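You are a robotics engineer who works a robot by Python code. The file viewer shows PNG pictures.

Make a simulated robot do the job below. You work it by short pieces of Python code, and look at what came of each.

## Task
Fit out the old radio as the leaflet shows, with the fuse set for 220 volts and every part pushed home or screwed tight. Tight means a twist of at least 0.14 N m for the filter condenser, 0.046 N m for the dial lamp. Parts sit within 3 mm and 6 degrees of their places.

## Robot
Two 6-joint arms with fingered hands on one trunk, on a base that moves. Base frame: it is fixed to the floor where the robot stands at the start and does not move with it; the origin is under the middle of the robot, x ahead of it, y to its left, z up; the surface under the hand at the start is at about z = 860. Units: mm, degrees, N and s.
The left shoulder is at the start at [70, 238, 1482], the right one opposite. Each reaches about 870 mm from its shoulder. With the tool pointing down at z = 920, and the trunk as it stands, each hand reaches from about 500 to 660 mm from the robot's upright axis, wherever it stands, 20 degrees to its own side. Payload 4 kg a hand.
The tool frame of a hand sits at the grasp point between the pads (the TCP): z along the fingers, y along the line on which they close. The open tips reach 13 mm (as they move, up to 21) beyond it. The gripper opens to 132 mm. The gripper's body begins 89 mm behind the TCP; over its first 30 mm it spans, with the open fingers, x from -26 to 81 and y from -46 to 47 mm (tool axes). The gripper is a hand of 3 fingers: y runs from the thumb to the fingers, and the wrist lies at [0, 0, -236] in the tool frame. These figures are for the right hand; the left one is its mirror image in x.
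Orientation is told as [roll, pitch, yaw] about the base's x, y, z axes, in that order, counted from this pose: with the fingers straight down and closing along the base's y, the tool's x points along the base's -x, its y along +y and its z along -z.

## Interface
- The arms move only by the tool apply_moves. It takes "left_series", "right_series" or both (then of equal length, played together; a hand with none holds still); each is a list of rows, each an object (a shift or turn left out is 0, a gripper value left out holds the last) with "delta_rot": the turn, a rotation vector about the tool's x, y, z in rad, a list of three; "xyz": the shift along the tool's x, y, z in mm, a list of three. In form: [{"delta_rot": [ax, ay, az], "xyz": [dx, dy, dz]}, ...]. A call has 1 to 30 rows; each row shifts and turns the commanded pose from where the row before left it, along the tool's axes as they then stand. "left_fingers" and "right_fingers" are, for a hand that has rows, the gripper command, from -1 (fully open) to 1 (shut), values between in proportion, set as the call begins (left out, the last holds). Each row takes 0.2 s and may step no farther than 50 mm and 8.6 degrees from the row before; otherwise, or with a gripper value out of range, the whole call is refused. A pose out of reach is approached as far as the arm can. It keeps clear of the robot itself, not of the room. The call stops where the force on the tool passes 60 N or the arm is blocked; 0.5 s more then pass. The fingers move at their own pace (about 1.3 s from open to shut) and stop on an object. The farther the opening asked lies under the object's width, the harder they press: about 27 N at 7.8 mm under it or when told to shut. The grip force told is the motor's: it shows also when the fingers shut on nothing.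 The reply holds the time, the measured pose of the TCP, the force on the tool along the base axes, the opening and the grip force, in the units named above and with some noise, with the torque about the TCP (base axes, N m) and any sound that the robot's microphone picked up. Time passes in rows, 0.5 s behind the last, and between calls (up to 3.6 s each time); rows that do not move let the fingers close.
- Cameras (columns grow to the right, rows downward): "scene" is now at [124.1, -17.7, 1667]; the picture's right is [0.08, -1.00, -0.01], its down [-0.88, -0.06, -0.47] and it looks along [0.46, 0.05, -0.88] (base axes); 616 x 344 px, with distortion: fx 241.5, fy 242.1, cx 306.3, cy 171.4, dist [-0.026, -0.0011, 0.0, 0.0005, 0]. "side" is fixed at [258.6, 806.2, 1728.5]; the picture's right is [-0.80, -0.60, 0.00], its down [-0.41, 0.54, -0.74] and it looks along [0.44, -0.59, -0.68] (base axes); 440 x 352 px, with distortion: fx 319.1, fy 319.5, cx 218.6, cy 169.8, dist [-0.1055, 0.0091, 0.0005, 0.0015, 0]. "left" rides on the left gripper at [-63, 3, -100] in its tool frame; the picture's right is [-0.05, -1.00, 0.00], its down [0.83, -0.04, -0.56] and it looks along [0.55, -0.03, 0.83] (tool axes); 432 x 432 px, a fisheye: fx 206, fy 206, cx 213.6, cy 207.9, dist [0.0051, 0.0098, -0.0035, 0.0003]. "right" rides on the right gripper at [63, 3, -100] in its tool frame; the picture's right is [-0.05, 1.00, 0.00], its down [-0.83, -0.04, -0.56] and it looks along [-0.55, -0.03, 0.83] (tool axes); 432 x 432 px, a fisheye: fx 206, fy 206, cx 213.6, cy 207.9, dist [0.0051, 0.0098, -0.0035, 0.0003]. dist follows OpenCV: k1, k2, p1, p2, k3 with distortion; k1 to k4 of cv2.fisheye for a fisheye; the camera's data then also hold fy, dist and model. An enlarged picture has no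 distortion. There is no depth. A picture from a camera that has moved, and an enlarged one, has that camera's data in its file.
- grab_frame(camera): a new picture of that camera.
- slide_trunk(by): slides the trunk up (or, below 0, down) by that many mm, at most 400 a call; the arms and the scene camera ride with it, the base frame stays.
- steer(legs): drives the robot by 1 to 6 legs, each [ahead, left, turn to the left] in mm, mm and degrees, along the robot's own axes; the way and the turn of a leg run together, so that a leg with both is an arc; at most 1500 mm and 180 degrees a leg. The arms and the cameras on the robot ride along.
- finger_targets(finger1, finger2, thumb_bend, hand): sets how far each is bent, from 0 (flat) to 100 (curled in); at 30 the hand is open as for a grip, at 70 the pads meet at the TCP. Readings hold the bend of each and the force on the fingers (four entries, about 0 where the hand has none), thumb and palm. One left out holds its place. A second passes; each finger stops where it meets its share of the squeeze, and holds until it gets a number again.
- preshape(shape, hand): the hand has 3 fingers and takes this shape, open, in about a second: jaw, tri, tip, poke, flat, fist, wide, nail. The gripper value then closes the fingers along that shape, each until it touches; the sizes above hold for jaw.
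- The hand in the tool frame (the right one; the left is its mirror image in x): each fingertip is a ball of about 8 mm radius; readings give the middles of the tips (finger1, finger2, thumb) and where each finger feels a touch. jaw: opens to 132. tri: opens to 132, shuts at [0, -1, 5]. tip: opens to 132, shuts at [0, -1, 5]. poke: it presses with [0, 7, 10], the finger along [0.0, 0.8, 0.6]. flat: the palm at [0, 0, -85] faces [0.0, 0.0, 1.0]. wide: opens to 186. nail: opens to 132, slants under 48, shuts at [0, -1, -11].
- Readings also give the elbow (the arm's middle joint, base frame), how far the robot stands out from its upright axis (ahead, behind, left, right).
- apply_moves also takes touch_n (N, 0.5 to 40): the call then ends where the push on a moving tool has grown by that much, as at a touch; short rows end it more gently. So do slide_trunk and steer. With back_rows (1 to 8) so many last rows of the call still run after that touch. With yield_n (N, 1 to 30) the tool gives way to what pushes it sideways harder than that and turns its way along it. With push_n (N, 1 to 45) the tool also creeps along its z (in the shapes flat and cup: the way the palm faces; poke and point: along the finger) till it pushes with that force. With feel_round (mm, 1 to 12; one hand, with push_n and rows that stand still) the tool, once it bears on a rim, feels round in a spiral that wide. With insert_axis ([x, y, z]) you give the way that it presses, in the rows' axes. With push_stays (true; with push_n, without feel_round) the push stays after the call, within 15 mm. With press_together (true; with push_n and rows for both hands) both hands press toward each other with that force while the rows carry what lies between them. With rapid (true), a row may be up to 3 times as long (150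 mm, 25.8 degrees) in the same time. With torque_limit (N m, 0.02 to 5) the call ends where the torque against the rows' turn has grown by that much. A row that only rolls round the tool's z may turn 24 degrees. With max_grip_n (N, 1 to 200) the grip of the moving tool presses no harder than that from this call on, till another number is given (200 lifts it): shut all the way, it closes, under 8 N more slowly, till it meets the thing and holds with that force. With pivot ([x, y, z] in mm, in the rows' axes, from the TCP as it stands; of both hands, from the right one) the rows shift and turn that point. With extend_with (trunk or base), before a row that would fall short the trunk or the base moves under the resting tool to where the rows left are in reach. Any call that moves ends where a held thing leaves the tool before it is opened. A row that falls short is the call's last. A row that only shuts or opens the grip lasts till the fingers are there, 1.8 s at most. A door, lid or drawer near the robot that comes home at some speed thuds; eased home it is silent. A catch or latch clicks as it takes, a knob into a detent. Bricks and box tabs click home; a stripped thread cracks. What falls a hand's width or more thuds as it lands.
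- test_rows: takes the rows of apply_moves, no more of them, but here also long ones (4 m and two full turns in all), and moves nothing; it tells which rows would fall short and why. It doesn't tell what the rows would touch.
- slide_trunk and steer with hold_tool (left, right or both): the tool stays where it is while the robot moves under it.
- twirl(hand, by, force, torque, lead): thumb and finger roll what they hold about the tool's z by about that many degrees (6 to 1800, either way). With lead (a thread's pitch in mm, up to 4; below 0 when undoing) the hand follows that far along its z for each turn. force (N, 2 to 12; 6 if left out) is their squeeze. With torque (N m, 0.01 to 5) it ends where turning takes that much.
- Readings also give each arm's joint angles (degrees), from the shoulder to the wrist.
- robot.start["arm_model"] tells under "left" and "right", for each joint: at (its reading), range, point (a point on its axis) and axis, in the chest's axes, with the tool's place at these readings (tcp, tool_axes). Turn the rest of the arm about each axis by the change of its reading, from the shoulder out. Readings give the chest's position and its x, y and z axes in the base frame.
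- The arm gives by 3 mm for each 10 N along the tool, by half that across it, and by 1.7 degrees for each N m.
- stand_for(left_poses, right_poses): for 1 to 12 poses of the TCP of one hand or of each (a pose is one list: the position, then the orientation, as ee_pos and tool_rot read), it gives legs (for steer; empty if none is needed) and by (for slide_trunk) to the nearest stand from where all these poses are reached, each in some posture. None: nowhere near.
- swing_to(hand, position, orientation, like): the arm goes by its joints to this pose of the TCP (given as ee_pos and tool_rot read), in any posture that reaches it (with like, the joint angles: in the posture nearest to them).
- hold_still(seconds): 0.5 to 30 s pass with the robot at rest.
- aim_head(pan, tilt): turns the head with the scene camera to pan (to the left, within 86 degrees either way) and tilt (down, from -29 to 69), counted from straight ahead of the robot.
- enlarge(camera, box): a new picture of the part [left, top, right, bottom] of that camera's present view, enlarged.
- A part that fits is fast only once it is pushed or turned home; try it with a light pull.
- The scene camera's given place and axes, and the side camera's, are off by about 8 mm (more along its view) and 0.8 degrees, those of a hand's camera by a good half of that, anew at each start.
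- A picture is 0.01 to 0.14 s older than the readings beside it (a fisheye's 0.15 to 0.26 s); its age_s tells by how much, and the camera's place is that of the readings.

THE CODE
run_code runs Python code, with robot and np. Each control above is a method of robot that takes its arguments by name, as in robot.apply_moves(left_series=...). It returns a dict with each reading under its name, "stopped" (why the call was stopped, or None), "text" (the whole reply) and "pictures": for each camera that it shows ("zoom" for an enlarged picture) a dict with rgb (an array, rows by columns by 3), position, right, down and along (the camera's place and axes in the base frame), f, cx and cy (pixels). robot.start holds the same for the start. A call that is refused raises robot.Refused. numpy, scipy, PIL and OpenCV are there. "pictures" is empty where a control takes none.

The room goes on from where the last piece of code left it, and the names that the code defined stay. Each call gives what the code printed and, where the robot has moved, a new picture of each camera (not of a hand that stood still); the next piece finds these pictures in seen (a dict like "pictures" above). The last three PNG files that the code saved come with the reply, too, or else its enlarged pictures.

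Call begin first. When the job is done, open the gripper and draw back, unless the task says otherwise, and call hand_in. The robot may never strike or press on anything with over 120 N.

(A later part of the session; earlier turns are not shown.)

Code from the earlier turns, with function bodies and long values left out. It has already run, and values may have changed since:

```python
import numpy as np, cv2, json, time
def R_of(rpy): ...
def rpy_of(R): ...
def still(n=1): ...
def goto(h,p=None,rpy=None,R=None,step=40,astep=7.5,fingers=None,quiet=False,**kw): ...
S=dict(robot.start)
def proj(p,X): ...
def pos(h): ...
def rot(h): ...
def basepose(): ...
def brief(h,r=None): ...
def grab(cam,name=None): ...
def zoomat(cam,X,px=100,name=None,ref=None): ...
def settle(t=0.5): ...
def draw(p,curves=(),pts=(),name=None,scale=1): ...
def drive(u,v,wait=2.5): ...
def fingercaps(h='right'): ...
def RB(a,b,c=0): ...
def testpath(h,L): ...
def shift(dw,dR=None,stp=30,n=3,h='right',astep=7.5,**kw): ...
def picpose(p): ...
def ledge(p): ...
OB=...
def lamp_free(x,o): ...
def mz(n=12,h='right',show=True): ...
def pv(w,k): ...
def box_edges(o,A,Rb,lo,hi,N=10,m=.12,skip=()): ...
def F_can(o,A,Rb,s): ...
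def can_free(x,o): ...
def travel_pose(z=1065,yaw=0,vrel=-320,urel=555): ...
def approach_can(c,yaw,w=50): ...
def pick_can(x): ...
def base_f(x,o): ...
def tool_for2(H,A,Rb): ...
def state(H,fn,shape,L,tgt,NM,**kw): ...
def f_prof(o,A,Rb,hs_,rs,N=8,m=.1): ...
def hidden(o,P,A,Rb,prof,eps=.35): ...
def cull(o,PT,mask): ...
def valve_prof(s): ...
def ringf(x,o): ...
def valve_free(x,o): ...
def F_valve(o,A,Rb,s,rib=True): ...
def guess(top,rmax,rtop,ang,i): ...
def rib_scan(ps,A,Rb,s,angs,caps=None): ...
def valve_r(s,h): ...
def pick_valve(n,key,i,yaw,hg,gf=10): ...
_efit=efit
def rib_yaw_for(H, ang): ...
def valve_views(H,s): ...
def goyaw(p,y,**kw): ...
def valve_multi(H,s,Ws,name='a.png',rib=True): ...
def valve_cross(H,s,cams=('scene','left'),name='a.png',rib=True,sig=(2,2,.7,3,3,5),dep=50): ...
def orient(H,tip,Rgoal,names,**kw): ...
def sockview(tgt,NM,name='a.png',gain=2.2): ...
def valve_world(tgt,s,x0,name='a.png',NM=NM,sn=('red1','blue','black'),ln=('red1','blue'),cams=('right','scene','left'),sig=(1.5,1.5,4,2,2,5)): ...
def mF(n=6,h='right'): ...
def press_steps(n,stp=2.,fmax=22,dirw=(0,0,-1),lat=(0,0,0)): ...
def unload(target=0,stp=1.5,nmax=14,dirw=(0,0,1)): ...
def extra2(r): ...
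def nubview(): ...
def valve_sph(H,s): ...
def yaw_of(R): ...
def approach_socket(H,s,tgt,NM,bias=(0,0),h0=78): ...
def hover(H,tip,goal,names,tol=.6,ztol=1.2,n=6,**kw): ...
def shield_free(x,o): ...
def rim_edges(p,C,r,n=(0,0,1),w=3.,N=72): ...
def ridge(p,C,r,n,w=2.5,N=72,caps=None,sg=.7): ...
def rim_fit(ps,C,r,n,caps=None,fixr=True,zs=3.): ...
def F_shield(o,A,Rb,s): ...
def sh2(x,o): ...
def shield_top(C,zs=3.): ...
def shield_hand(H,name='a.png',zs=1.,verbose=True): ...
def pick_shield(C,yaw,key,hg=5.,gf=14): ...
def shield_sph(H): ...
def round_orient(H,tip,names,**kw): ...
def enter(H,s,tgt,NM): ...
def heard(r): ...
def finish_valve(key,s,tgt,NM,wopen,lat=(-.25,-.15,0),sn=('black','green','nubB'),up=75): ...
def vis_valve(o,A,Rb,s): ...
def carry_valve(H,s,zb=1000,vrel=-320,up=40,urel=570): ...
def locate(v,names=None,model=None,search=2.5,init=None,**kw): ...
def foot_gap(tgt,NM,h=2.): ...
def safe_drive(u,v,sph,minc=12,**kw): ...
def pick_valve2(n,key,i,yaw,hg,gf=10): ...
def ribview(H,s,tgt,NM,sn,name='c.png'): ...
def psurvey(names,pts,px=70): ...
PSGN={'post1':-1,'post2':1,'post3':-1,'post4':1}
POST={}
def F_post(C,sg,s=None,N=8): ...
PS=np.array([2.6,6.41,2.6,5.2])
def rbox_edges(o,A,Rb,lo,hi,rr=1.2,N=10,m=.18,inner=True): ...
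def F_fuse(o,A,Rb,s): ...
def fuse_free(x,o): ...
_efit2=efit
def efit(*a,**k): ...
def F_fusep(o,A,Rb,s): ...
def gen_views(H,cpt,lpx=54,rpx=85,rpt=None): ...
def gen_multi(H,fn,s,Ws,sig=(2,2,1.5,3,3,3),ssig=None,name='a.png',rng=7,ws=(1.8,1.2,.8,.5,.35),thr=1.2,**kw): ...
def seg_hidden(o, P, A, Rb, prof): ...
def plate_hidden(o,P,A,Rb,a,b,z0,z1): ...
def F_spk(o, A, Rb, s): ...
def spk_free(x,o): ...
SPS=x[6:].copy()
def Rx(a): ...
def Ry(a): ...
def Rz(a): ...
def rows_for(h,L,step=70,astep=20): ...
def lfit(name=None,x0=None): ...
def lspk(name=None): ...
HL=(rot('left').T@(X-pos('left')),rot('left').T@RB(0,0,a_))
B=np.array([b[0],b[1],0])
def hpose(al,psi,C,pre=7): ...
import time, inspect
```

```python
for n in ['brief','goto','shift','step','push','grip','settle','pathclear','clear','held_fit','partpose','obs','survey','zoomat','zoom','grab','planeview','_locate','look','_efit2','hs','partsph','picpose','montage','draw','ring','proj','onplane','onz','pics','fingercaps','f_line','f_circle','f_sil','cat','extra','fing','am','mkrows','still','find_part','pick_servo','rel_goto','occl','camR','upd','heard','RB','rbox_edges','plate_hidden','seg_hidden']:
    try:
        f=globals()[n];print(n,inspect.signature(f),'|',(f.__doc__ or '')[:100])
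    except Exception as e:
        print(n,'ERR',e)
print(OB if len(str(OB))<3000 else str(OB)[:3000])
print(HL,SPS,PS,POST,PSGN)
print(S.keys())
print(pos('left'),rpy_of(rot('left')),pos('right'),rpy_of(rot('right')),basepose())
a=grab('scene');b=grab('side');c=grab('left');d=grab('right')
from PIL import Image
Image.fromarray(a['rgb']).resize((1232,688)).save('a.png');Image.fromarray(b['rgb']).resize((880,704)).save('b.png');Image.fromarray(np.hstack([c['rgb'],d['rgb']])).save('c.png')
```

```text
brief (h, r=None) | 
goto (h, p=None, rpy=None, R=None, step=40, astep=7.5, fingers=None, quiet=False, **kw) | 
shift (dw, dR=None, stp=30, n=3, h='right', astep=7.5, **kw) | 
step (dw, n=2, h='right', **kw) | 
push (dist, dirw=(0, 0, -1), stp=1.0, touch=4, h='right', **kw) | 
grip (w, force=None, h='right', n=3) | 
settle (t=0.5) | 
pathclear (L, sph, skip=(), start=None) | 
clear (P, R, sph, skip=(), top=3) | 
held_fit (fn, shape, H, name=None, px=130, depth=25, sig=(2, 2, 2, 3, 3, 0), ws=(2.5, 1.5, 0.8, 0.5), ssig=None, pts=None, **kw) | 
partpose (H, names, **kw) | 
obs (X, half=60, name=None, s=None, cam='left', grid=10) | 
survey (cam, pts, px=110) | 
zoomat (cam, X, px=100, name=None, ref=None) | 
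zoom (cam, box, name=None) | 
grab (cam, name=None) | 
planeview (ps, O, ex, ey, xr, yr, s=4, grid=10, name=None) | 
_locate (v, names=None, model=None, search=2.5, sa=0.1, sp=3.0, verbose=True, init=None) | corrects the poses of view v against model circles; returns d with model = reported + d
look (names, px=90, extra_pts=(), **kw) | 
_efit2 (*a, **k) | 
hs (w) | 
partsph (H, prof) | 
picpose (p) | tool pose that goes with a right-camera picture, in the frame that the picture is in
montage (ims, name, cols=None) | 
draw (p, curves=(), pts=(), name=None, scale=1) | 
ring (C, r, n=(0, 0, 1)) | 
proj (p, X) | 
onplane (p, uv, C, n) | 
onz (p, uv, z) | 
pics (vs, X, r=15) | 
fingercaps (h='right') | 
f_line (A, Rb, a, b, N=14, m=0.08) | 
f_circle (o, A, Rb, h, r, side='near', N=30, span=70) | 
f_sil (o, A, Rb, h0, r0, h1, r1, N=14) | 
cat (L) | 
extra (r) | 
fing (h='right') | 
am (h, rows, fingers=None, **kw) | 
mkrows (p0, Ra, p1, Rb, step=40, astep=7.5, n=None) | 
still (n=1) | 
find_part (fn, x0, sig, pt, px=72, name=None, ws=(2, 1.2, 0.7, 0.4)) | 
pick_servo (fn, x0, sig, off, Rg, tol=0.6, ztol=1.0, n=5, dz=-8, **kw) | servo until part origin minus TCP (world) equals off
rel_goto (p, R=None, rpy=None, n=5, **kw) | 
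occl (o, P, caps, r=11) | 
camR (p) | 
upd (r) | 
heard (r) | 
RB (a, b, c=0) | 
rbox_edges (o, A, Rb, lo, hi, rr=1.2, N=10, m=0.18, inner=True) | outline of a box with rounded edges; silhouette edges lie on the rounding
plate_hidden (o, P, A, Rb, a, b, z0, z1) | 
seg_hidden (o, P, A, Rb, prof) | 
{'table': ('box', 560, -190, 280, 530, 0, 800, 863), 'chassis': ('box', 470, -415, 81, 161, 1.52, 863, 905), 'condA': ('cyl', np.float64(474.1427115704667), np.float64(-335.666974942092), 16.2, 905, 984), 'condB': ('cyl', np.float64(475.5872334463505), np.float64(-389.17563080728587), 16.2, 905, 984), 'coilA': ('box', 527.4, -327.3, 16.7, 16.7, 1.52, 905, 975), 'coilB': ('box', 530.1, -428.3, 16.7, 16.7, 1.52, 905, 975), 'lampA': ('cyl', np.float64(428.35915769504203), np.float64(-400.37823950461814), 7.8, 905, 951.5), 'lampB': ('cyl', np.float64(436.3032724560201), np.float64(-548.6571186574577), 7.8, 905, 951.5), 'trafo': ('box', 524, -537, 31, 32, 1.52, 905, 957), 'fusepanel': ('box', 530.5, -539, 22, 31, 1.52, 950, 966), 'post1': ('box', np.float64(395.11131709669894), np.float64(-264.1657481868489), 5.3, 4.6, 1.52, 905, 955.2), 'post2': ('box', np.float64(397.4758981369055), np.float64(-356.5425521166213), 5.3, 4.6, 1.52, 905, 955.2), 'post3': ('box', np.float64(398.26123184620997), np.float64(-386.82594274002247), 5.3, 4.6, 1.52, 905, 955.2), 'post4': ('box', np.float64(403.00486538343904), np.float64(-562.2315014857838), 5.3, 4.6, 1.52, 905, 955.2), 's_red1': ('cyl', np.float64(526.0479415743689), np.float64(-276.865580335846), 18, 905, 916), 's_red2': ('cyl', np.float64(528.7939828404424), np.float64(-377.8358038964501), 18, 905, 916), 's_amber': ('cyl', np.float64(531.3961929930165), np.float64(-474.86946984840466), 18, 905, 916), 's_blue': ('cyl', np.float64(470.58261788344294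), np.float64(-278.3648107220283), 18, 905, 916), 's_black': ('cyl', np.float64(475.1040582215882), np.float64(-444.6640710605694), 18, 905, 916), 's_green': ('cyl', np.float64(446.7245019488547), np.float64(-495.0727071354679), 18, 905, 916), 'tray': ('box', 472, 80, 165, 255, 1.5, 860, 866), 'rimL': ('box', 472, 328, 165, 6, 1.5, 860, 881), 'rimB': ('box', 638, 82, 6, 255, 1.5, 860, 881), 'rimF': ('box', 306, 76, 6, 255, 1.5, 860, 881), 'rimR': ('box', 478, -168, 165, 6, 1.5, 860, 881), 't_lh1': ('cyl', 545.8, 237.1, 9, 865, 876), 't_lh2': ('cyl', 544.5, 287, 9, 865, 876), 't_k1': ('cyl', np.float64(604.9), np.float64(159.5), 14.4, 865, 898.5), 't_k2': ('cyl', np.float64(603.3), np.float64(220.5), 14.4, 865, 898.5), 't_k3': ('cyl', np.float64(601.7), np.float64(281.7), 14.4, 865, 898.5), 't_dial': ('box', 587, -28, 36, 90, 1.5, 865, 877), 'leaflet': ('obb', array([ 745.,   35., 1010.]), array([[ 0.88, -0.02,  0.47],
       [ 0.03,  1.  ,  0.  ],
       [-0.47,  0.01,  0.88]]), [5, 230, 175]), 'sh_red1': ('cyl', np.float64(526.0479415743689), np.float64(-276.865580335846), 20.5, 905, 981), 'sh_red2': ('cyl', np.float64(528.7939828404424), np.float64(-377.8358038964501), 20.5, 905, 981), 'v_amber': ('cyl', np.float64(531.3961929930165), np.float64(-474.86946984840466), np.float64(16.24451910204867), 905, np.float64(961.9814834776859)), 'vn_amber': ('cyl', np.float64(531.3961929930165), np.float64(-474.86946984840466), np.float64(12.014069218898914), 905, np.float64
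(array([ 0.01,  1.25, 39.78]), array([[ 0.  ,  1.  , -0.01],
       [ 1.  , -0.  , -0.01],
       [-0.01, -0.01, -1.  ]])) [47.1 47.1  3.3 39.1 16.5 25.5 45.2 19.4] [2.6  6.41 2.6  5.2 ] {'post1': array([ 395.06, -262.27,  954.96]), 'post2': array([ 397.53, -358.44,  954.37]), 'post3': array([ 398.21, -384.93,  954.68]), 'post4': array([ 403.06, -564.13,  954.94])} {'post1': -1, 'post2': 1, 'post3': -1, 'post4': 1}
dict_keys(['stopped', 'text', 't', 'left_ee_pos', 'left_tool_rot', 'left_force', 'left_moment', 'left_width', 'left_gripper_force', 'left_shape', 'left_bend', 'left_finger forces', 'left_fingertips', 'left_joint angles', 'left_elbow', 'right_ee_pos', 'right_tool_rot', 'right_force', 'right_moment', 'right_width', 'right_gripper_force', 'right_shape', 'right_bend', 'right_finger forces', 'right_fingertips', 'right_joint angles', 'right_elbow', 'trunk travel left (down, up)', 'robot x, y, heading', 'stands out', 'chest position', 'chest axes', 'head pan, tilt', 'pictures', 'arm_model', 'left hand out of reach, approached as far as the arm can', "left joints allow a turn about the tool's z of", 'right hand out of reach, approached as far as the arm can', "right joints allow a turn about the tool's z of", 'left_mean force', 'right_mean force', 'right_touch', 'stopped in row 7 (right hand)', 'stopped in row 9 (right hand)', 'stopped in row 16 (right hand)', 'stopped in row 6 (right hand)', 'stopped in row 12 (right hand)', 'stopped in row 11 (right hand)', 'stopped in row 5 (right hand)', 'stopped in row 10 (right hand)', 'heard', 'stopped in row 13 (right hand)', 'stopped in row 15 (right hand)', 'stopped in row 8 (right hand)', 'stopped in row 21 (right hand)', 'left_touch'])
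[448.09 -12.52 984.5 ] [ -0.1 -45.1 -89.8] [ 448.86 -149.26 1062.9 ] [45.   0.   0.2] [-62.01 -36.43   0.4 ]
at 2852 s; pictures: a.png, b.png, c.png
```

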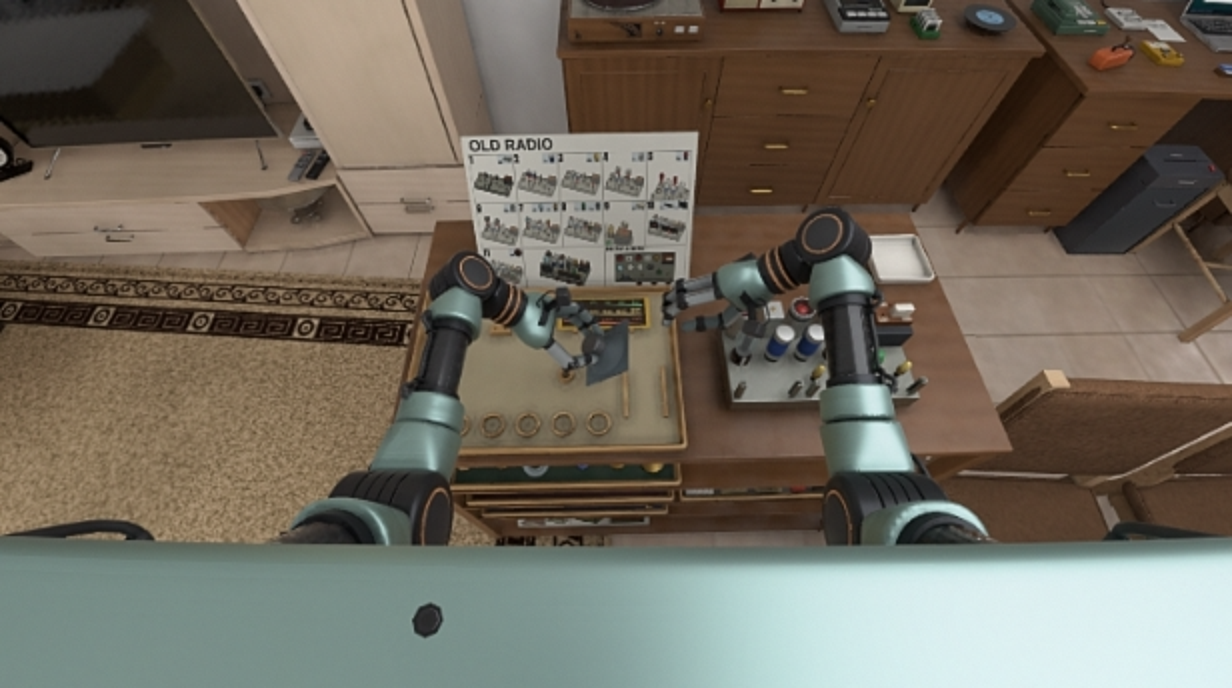

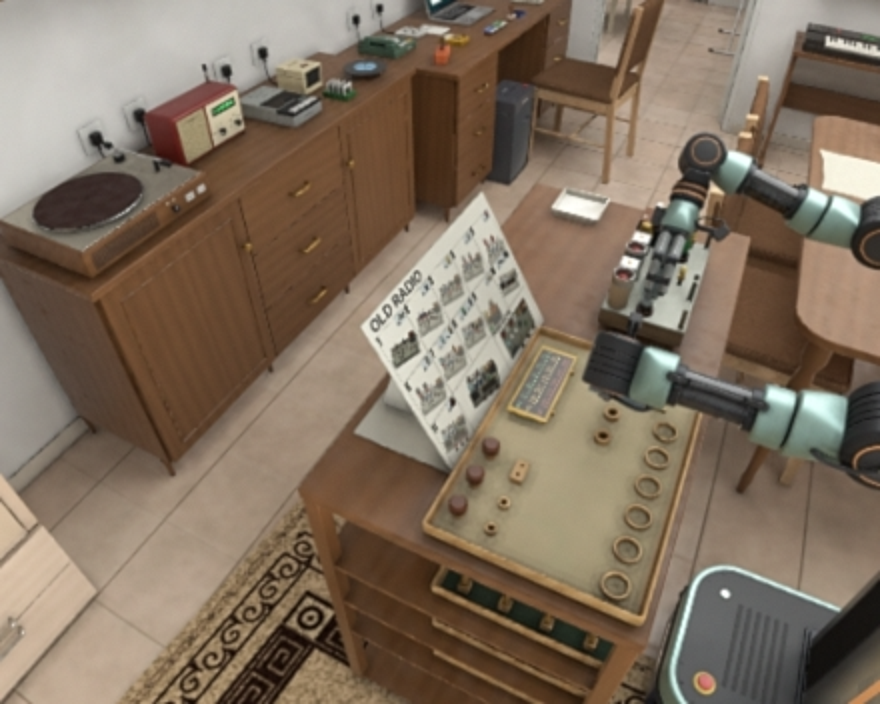

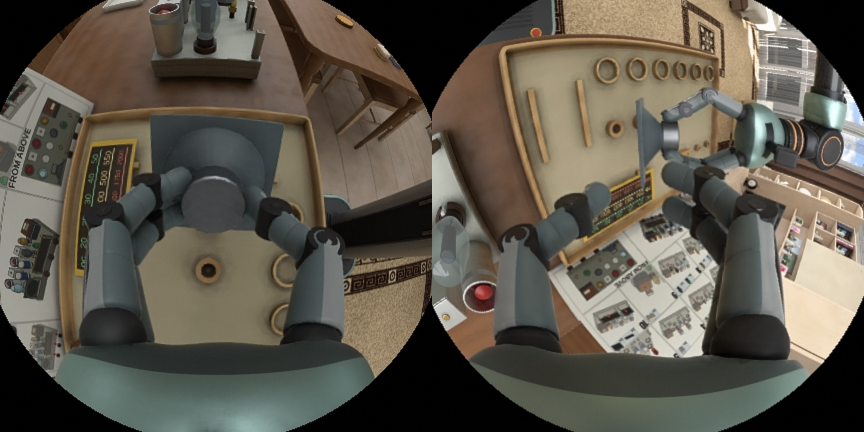

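```python
r=drive(-62,150)
b=basepose();B=np.array([b[0],b[1],0.])
CH=B+[560,-150,990]
PL,RLh,PR,RRh,nH,tH=hpose(88,20,CH)
print(PL,rpy_of(RLh),PR,rpy_of(RRh),nH,tH)
print(testpath('right',[(PR+tH*65,RRh),(PR,RRh)]))
print(testpath('left',[(PL,RLh),(PL+nH*70,RLh)]))
print(pos('left'),pos('right'))
grab('scene','a.png');
```

```text
base [-63.27 145.46   0.1 ]
[481.96  32.39 991.39] [ -0. -88. -70.] [ 497.28   -6.05 1035.97] [ 9.  0. 20.] [-0.34  0.94  0.03] [ 0.01 -0.03  1.  ]
right hand would fall short: row 3 (row 3: joint 5 at its end (1 is at the shoulder); short by 12.0 mm and 6.0 degrees; another posture of the arm reaches the last pose; with extend_with the robot looks for a place from which the rows are in reach)
left hand would fall short: row 3 (row 3: the arm would meet the robot's body; short by 35.0 mm and 12.0 degrees; another posture of the arm reaches the last pose; with extend_with the robot looks for a place from which the rows are in reach)
[448.94 170.68 983.1 ] [ 449.06   35.75 1062.5 ]
at 2857 s; pictures: scene, right, left, side, a.png
```

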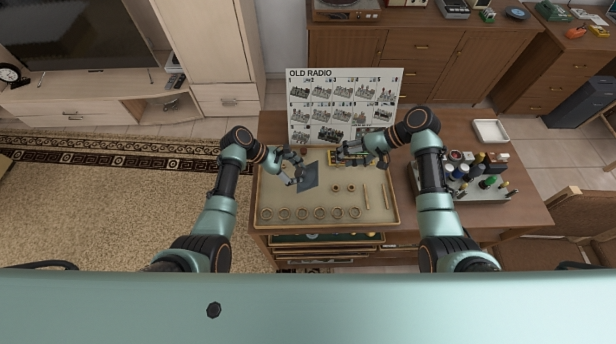

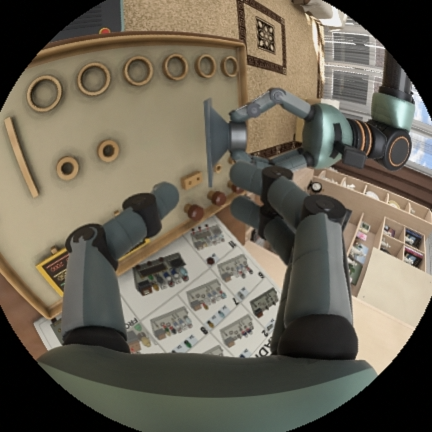

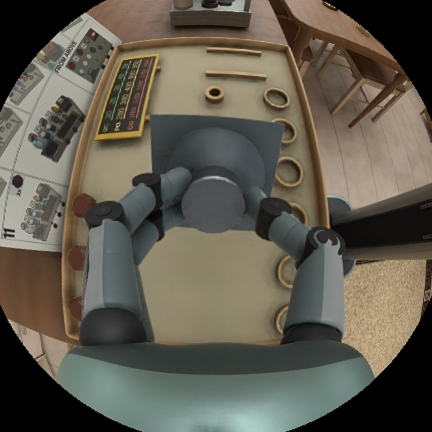

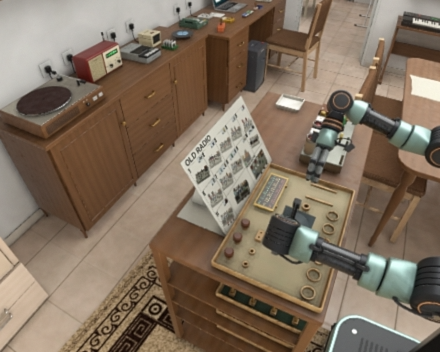

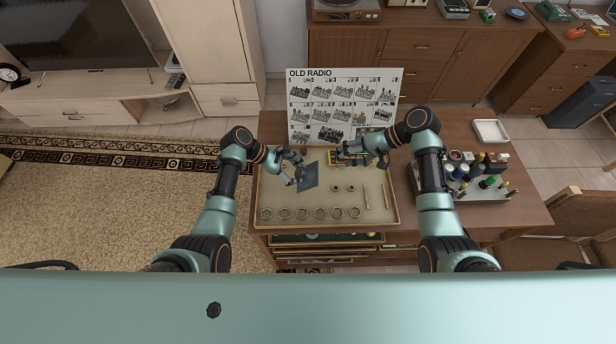

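```python
def tp2(LL,LR):
    a=rows_for('left',LL);b_=rows_for('right',LR)
    n=max(len(a),len(b_));a+=still(n-len(a));b_+=still(n-len(b_))
    return robot.test_rows(left_series=a,right_series=b_)['text'][:330]
for al,psi,c in [(88,20,(560,-150,990)),(88,20,(560,-150,965)),(88,20,(580,-150,965)),(88,30,(580,-130,960)),(85,20,(570,-160,960)),(82,15,(560,-160,960))]:
    C=B+c;PL,RLh,PR,RRh,nH,tH=hpose(al,psi,C)
    print(al,psi,c,'R:',testpath('right',[(PR+tH*45,RRh),(PR,RRh)])[:110])
```

```text
88 20 (560, -150, 990) R: every row is in reach
88 20 (560, -150, 965) R: every row is in reach
88 20 (580, -150, 965) R: every row is in reach
88 30 (580, -130, 960) R: every row is in reach
85 20 (570, -160, 960) R: every row is in reach
82 15 (560, -160, 960) R: every row is in reach
at 2857 s; pictures: scene, side
```

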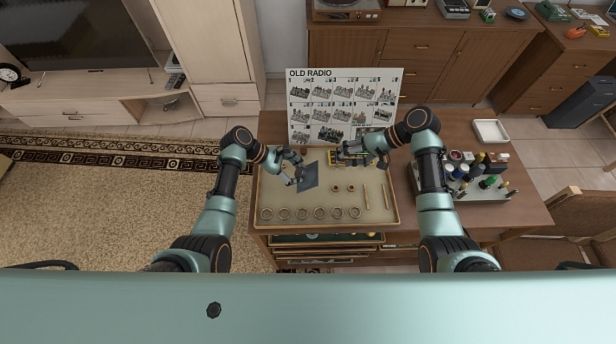

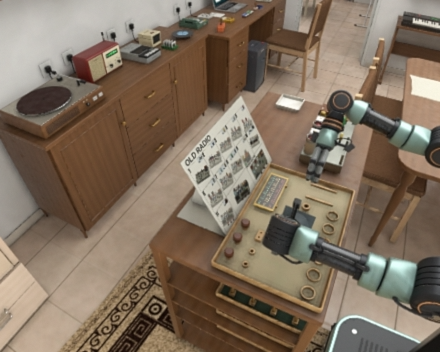

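```python
CH=B+[560,-150,975];PL,RLh,PR,RRh,nH,tH=hpose(88,20,CH)
print(testpath('right',[(PR+tH*50-nH*40,RRh)]))
r=goto('right',PR+tH*50-nH*40,R=RRh);settle(.5)
print(testpath('left',[(PL,RLh),(PL+nH*70,RLh)]))
print(pos('left'),pos('right'),S['left_joint angles'],S['right_joint angles'])
```

```text
every row is in reach
right t 2859.2 pos [ 510.4  -47.7 1069.6] rot [ 9.1  0.2 20.1] F [0.7 0.2 0.1] M [ 0.01 -0.    0.  ] w 30.2 g 0.0 stop None
   | left_touch: [[-8.6, 18.8, 4.7], [8.1, 19.8, 5.1], [1.3, -17.3, 4.2]]
left hand would fall short: row 3 (row 3: the arm is stretched; short by 9.0 mm and 3.0 degrees; another posture of the arm reaches the last pose; with extend_with the robot looks for a place from which the rows are in reach)
[448.96 170.78 983.1 ] [ 510.43  -47.89 1069.8 ] [18.1, -5.8, 0.0, 69.7, 39.7, -87.3, -0.4] [34.1, -1.0, 0.0, 73.5, 8.4, -110.5, -106.7]
at 2860 s; pictures: scene, right, side
```

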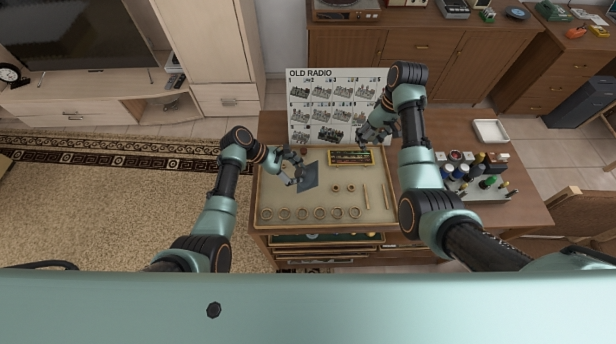

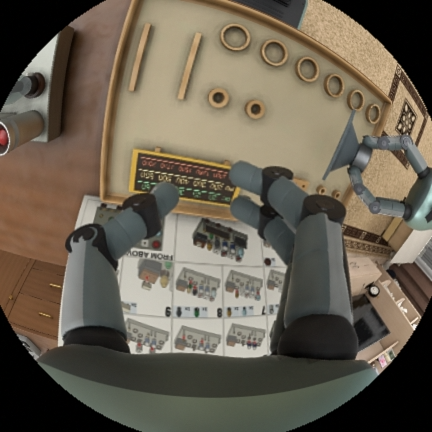

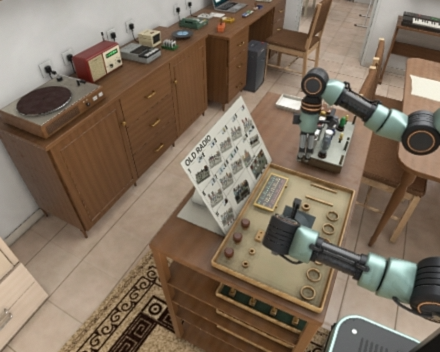

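```python
for al,psi,c in [(88,20,(560,-150,990)),(88,20,(560,-140,985)),(88,20,(550,-140,980)),(88,25,(560,-140,980)),(86,20,(560,-150,975)),(88,30,(570,-125,970))]:
    C=B+c;PL,RLh,PR,RRh,nH,tH=hpose(al,psi,C)
    print(al,psi,c,'L:',testpath('left',[(PL,RLh),(PL+nH*70,RLh)])[:110],'| R:',testpath('right',[(PR+tH*45,RRh),(PR,RRh)])[:110])
```

```text
88 20 (560, -150, 990) L: left hand would fall short: row 3 (row 3: the arm would meet the robot's body; short by 37.0 mm and 12.0 degre | R: every row is in reach
88 20 (560, -140, 985) L: every row is in reach | R: every row is in reach
88 20 (550, -140, 980) L: every row is in reach | R: every row is in reach
88 25 (560, -140, 980) L: left hand would fall short: row 3, 4 (row 3: the arm would meet the robot's body; short by 38.0 mm and 14.0 de | R: every row is in reach
86 20 (560, -150, 975) L: every row is in reach | R: every row is in reach
88 30 (570, -125, 970) L: left hand would fall short: row 3 (row 3: the arm would meet the robot's body; short by 29.0 mm and 12.0 degre | R: every row is in reach
at 2860 s; pictures: scene, side
```

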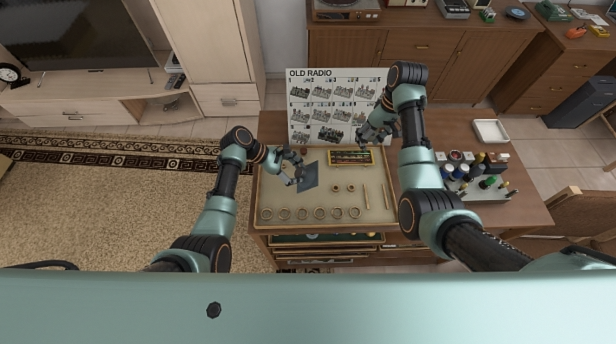

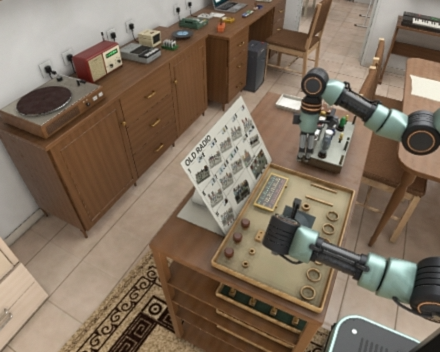

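```python
CH=B+[553,-140,979];PL,RLh,PR,RRh,nH,tH=hpose(86,20,CH)
t_=testpath('left',[(PL,RLh),(PL+nH*70,RLh)]);print(t_)
if 'every' in t_:
    r=goto('left',PL,R=RLh,step=14,astep=4);settle(1)
    print(pos('left')-PL,S['left_joint angles'],S['left_width'],S['left_finger forces'])
    print(pos('right'),PR)
```

```text
left hand would fall short: row 3 (row 3: the arm would meet the robot's body; short by 27.0 mm and 10.0 degrees; another posture of the arm reaches the last pose; with extend_with the robot looks for a place from which the rows are in reach)
at 2860 s; pictures: scene, side
```

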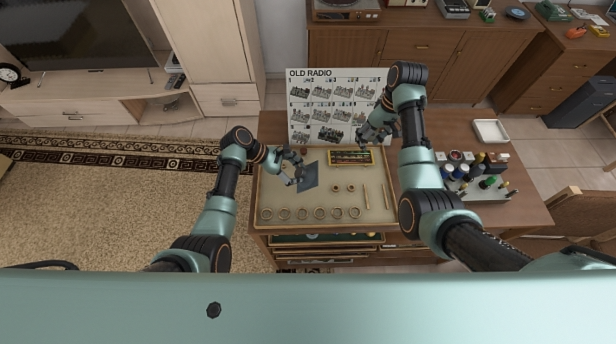

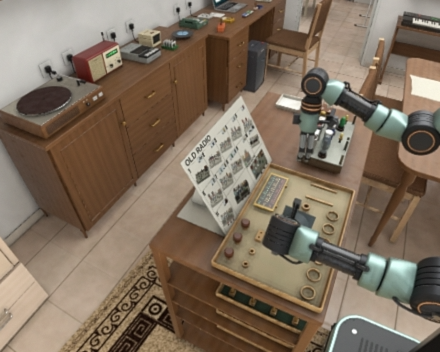

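```python
def tfine(h,L,step=20,astep=6):
    rows=rows_for(h,L,step=step,astep=astep)
    if len(rows)>30: rows=rows_for(h,L,step=45,astep=8)
    return robot.test_rows(**{h+'_series':rows})['text'].split('\n')[0]
for al,psi,c in [(86,20,(553,-140,979)),(86,20,(560,-120,980)),(86,10,(550,-120,985)),(84,10,(550,-110,980)),(84,20,(570,-100,980)),(82,10,(560,-100,975)),(82,0,(540,-120,985)),(86,0,(530,-130,990))]:
    C=B+c;PL,RLh,PR,RRh,nH,tH=hpose(al,psi,C)
    print(al,psi,c,'L:',tfine('left',[(PL,RLh),(PL+nH*70,RLh)])[:120],'| R:',tfine('right',[(PR+tH*45,RRh),(PR,RRh)])[:120])
```

```text
86 20 (553, -140, 979) L: left hand would fall short: row 7, 8 (row 7: the arm would meet the robot's body; short by 10.0 mm and 4.0 degrees; anot | R: every row is in reach
86 20 (560, -120, 980) L: every row is in reach | R: every row is in reach
86 10 (550, -120, 985) L: left hand would fall short: row 8 (row 8: the arm is stretched; short by 10.0 mm and 3.0 degrees; another posture of the | R: every row is in reach
84 10 (550, -110, 980) L: left hand would fall short: row 7, 8, 9, 10, 11 (row 7: the arm is stretched; short by 5.0 mm and 2.0 degrees; another p | R: every row is in reach
84 20 (570, -100, 980) L: every row is in reach | R: every row is in reach
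82 10 (560, -100, 975) L: left hand would fall short: row 7 (row 7: the arm is stretched; short by 7.0 mm and 3.0 degrees; another posture of the  | R: every row is in reach
82 0 (540, -120, 985) L: left hand would fall short: row 6, 7 (row 6: the arm is stretched; short by 4.0 mm and 1.0 degrees; the last pose is in  | R: every row is in reach
86 0 (530, -130, 990) L: left hand would fall short: row 6, 7 (row 6: the arm is stretched; short by 7.0 mm and 2.0 degrees; the last pose is in  | R: every row is in reach
at 2860 s; pictures: scene, side
```

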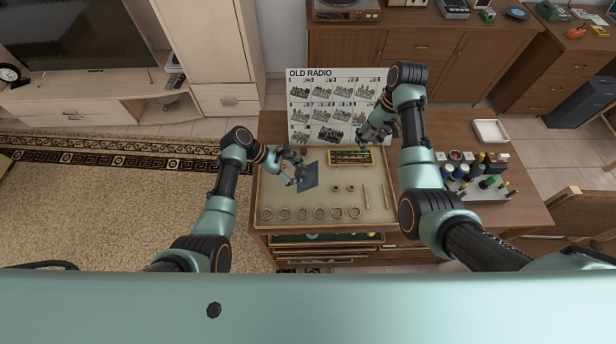

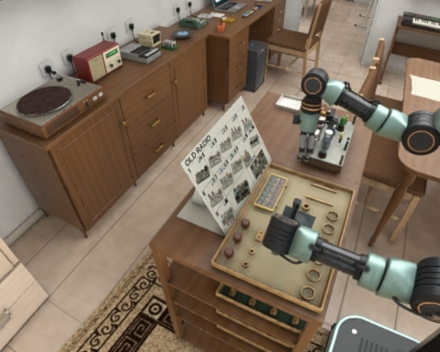

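```python
CH=B+[565,-108,980];PL,RLh,PR,RRh,nH,tH=hpose(85,20,CH)
t_=tfine('left',[(PL,RLh),(PL+nH*70,RLh)]);print(t_,tfine('right',[(PR+tH*45,RRh),(PR,RRh)]))
if 'every' in t_:
    r=goto('left',PL,R=RLh,step=10,astep=3.5);settle(1)
    print(pos('left')-PL,S['left_joint angles'],S['left_width'],S['left_finger forces'])
    print(pos('right'),PR)
```

```text
every row is in reach every row is in reach
left t 2862.9 pos [487.8  74.3 983.8] rot [ -0.9 -84.9 -69.1] F [-0.3 -0.5 -2.8] M [0.08 0.01 0.03] w 30.3 g 20.0 stop None
   | left_touch: [[-8.7, 18.8, 5.0], [9.7, 20.1, 5.3], [0.9, -16.9, 3.6]]
[ 0.82 -0.01  0.33] [24.8, -8.5, 0.0, 29.7, 93.8, -63.4, -36.8] 30.3 [10.3, 10.9, 0.1, 0.1, 19.4, 0.0]
[ 510.49  -48.2  1069.7 ] [ 503.11   33.69 1025.82]
at 2864 s; pictures: scene, left, side
```

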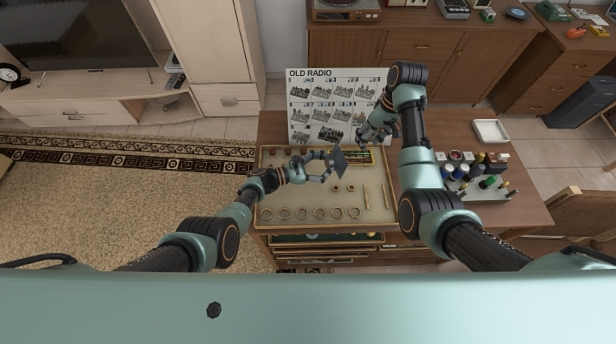

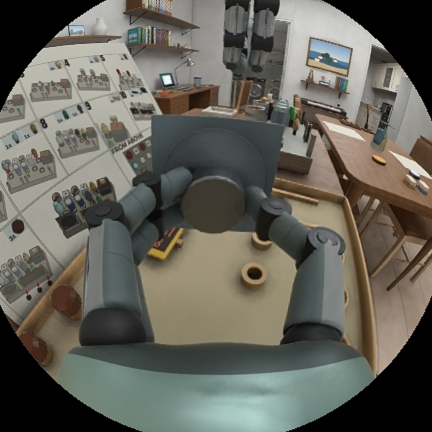

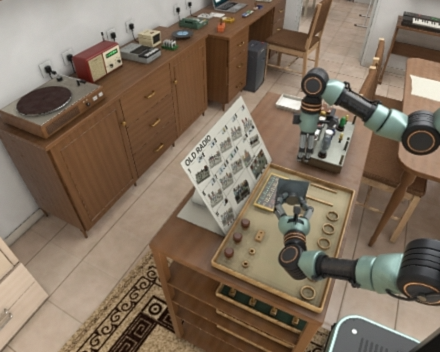

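```python
r=goto('right',PR+tH*40,R=RRh,step=20);settle(.8)
Aw=pos('left')+rot('left')@HL[0];Rw=rot('left')@HL[1]
print(Aw,Rw)
z=zoomat('right',Aw+tH*15+nH*10,85)
Pp=F_spk(z['position'],Aw,Rw,SPS)[0]
draw(z,pts=list(Pp[np.linalg.norm(Pp,axis=1)<3000]),name='a.png')
print(z['rgb'].shape,S['right_fingertips'])
```

```text
right t 2865.3 pos [ 503.8   33.4 1066.2] rot [11.8  0.  19.7] F [-0.4  0.2  0.8] M [-0.   -0.02  0.01] w 30.2 g 0.0 stop None
   | left_touch: [[-9.4, 19.5, 4.4], [8.6, 20.2, 5.6], [1.1, -16.8, 4.5]]
[502.68  37.75 980.19] [[ 0.94 -0.04 -0.35]
 [ 0.35  0.09  0.93]
 [-0.   -1.    0.1 ]]
(432, 432, 3) [[12.6, 23.2, 4.5], [-11.6, 23.1, 4.3], [-0.6, -23.9, 4.6]]
at 2866 s; pictures: scene, right, side, a.png
```

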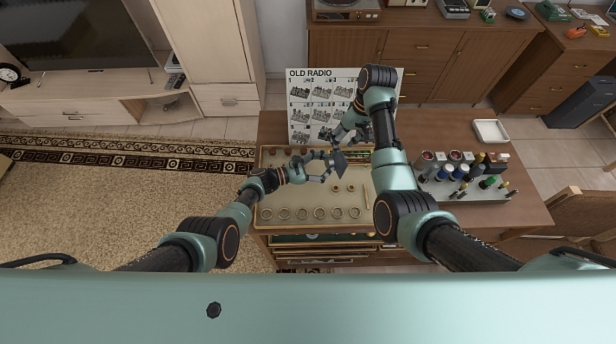

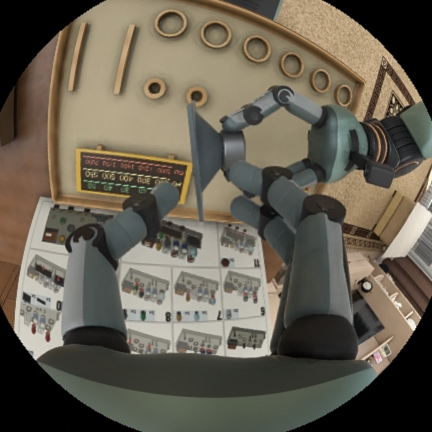

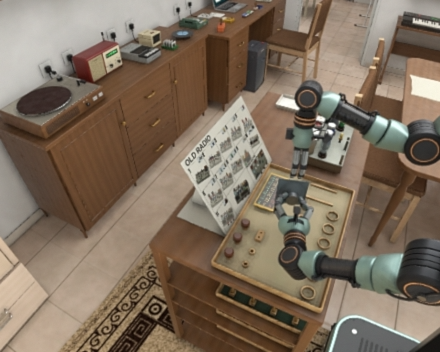

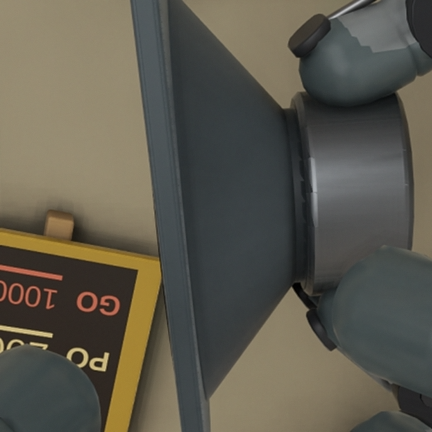

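```python
def ov(p,Ps,name=None,col=(255,0,0),sc=2):
    im=cv2.resize(p['rgb'],None,fx=sc,fy=sc,interpolation=cv2.INTER_CUBIC).copy()
    cols=[(255,0,0),(0,255,0),(0,120,255),(255,255,0)]
    for k,P_ in enumerate(Ps):
        P_=np.array(P_,float);P_=P_[np.linalg.norm(P_-p['position'],axis=1)<2000]
        if len(P_)==0: continue
        for u,v in proj(p,P_):
            if abs(u)<5000 and abs(v)<5000: cv2.circle(im,(int(round((u+.5)*sc-.5)),int(round((v+.5)*sc-.5))),1,cols[k%4],-1)
    if name: Image.fromarray(im).save(name)
    return im
z=zoomat('right',Aw+tH*20+nH*10,140)
Pp=F_spk(z['position'],Aw,Rw,SPS)[0];print(len(Pp),(np.linalg.norm(Pp,axis=1)<3000).sum(),z['position'],Pp[:3])
ov(z,[Pp],'a.png');
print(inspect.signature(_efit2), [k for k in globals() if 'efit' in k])
```

```text
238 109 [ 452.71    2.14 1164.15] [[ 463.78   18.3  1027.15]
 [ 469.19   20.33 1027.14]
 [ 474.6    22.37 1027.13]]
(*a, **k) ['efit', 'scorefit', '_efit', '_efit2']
at 2866 s; pictures: a.png
```

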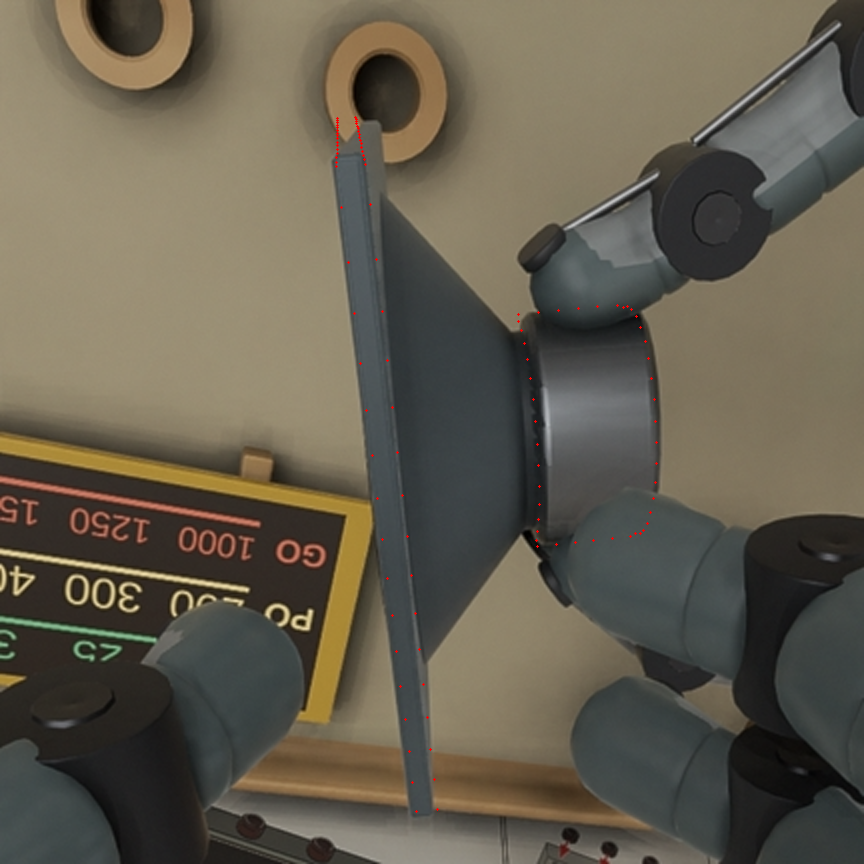

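```python
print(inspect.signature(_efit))
def spk_fit(A0,R0,px=140,name='a.png',sig=(3,3,3,5,3,3),ws=(4,2.5,1.5,.8,.5),cpt=(0,0,0),z=None,**kw):
    z=zoomat('right',A0+R0@np.array(cpt,float),px) if z is None else z
    g=lambda x,o:F_spk(o,A0+x[:3],R0@RB(*x[3:6]),SPS)
    x=efit([z],g,[0]*6,list(sig),ws=ws,caps=fingercaps(),name=name,thr=1.2,**kw)
    return A0+x[:3],R0@RB(*x[3:6]),z,x
A1,R1,z,x=spk_fit(Aw,Rw@RB(-3,0,0),cpt=(0,-20,10))
print(x.round(2));P,R=picpose(z);print('in right tool',R.T@(A1-P),(R.T@R1*57.3).round(1))
ov(z,[F_spk(z['position'],A1,R1,SPS)[0]],'b.png');
```

```text
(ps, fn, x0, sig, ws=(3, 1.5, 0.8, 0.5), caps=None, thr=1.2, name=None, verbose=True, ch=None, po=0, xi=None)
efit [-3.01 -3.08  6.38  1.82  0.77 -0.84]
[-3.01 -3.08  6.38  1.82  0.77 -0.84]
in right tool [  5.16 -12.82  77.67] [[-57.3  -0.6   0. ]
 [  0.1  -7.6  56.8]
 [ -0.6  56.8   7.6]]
at 2866 s; pictures: a.png, b.png
```

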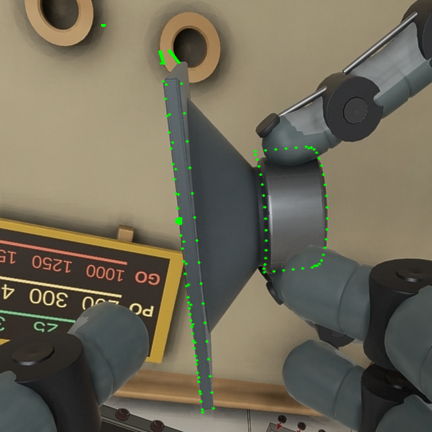

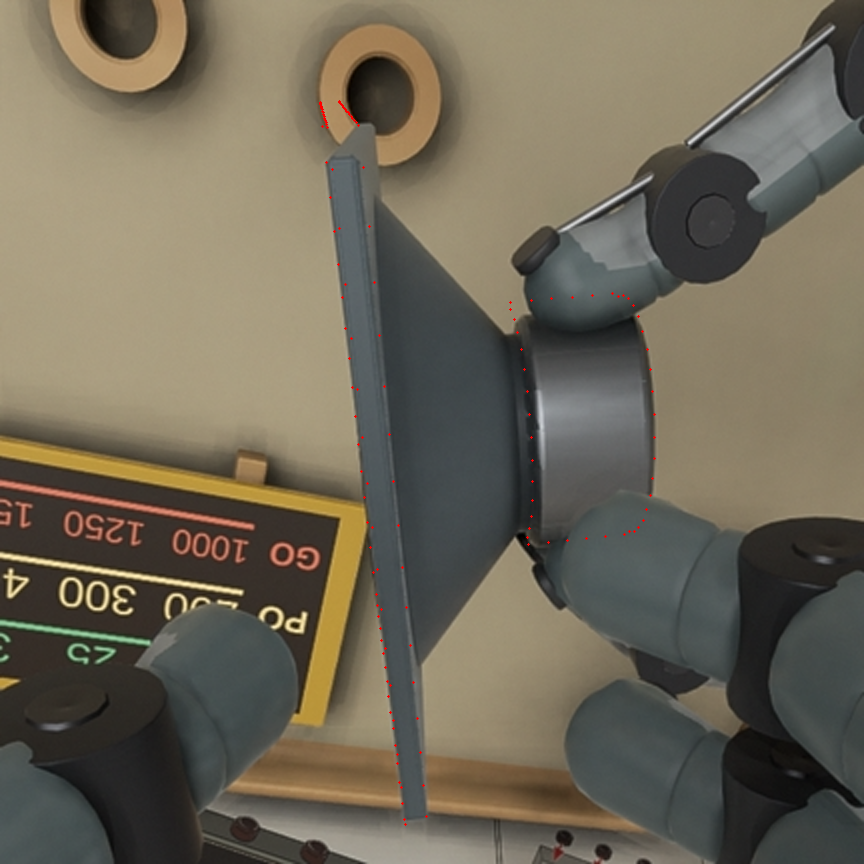

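```python
from scipy.optimize import least_squares
cor=np.array([(-47.1,-47.1,0),(-47.1,-47.1,3.3),(47.1,-47.1,0),(47.1,-47.1,3.3),(-47.1,47.1,3.3)])
uv=(np.array([(328,160),(357,157),(403,820),(426,817),(374,124)])+.5)/2-.5
def res(x):
    Rb=Rw@RB(*x[3:6]);return np.r_[(proj(z,Aw+x[:3]+cor@Rb.T)-uv).ravel(),x[:3]/4,x[3:]/5]
s_=least_squares(res,np.zeros(6));x=s_.x;print(x.round(2),s_.fun.round(1))
A1,R1=Aw+x[:3],Rw@RB(*x[3:6]);P,R=picpose(z);print('in right tool',R.T@(A1-P),(R.T@R1*57.3).round(1))
ov(z,[F_spk(z['position'],A1,R1,SPS)[0]],'b.png');
print('top mid in tool',R.T@(A1+R1@[0,-47.1,1.65]-P))
```

```text
[-0.49  2.1  -3.41  2.9   0.5  -1.43] [ 0.1 -0.3 -0.1  0.2  0.7 -0.3 -0.7  0.4 -0.1 -0.1 -0.1  0.5 -0.9  0.6  0.1 -0.3]
in right tool [  1.06 -10.91  88.09] [[-57.3  -1.1   0.3]
 [  0.3  -3.5  57.2]
 [ -1.1  57.2   3.5]]
top mid in tool [ 2.01 -6.35 41.19]
at 2866 s; pictures: b.png
```

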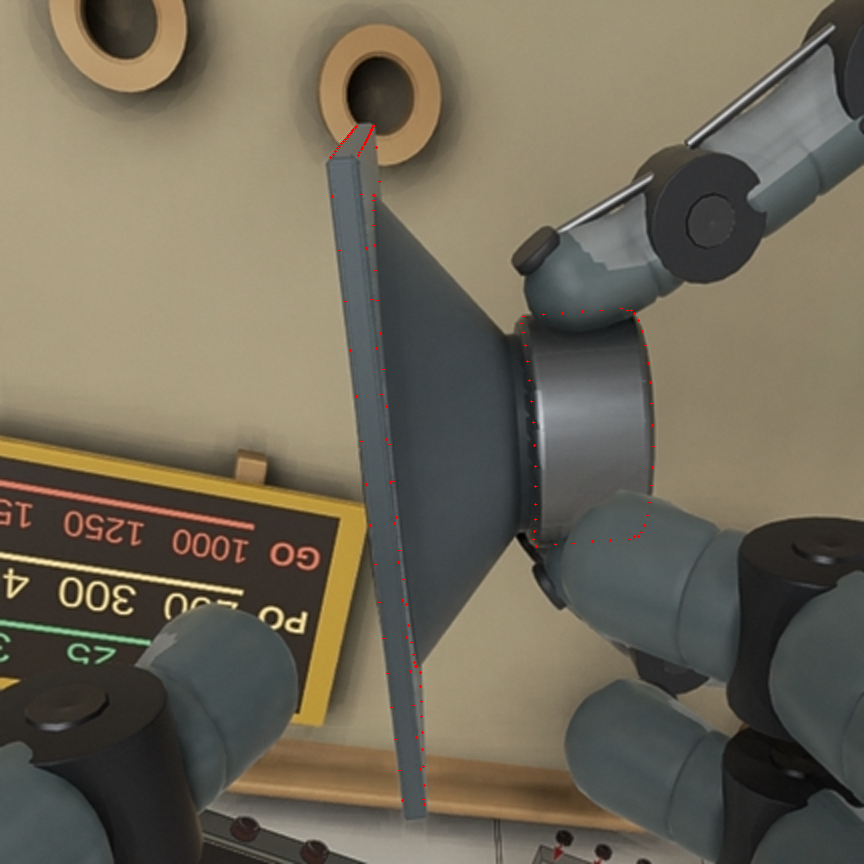

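```python
def Hspk(sw,depth=6.5,y=.8):
    s,c=np.sin(np.radians(sw)),np.cos(np.radians(sw));Rh=np.array([[-1,0,0],[0,-s,c],[0,c,s]],float)
    return np.array([0,y,4.7])-Rh@[0,-47.1+depth,1.65],Rh
HS=Hspk(6);print(np.linalg.det(HS[1]))
Pg,Rg=tool_for2(HS,A1,R1);print(Pg,rpy_of(Rg),P,rpy_of(R))
up=-R1[:,1]
shift(Pg+up*16-P,Rg@R.T,stp=8,n=5)
A2,R2,z,x=spk_fit(A1,R1,px=175,cpt=(0,-25,10),ws=(1.2,.8,.5,.35),sig=(1.5,1.5,1.5,1.5,1.5,1.5))
P,R=picpose(z);print('in right tool',R.T@(A2-P),(R.T@R2*57.3).round(1),'grip pt',R.T@(A2+R2@[0,-40.6,1.65]-P))
ov(z,[F_spk(z['position'],A2,R2,SPS)[0]],'b.png');
```

```text
1.0
[ 503.38   33.65 1021.52] [14.4  -1.27 19.9 ] [ 505.61   33.05 1065.21] [11.95 -0.09 19.8 ]
efit [ 0.15 -1.98  2.43 -0.15 -0.07  0.06]
in right tool [ 0.87 -6.26 58.3 ] [[-57.3   0.    0.2]
 [  0.2  -5.9  57. ]
 [  0.   57.    5.9]] grip pt [ 0.86 -0.43 18.09]
at 2868 s; pictures: scene, right, side, a.png, b.png
```

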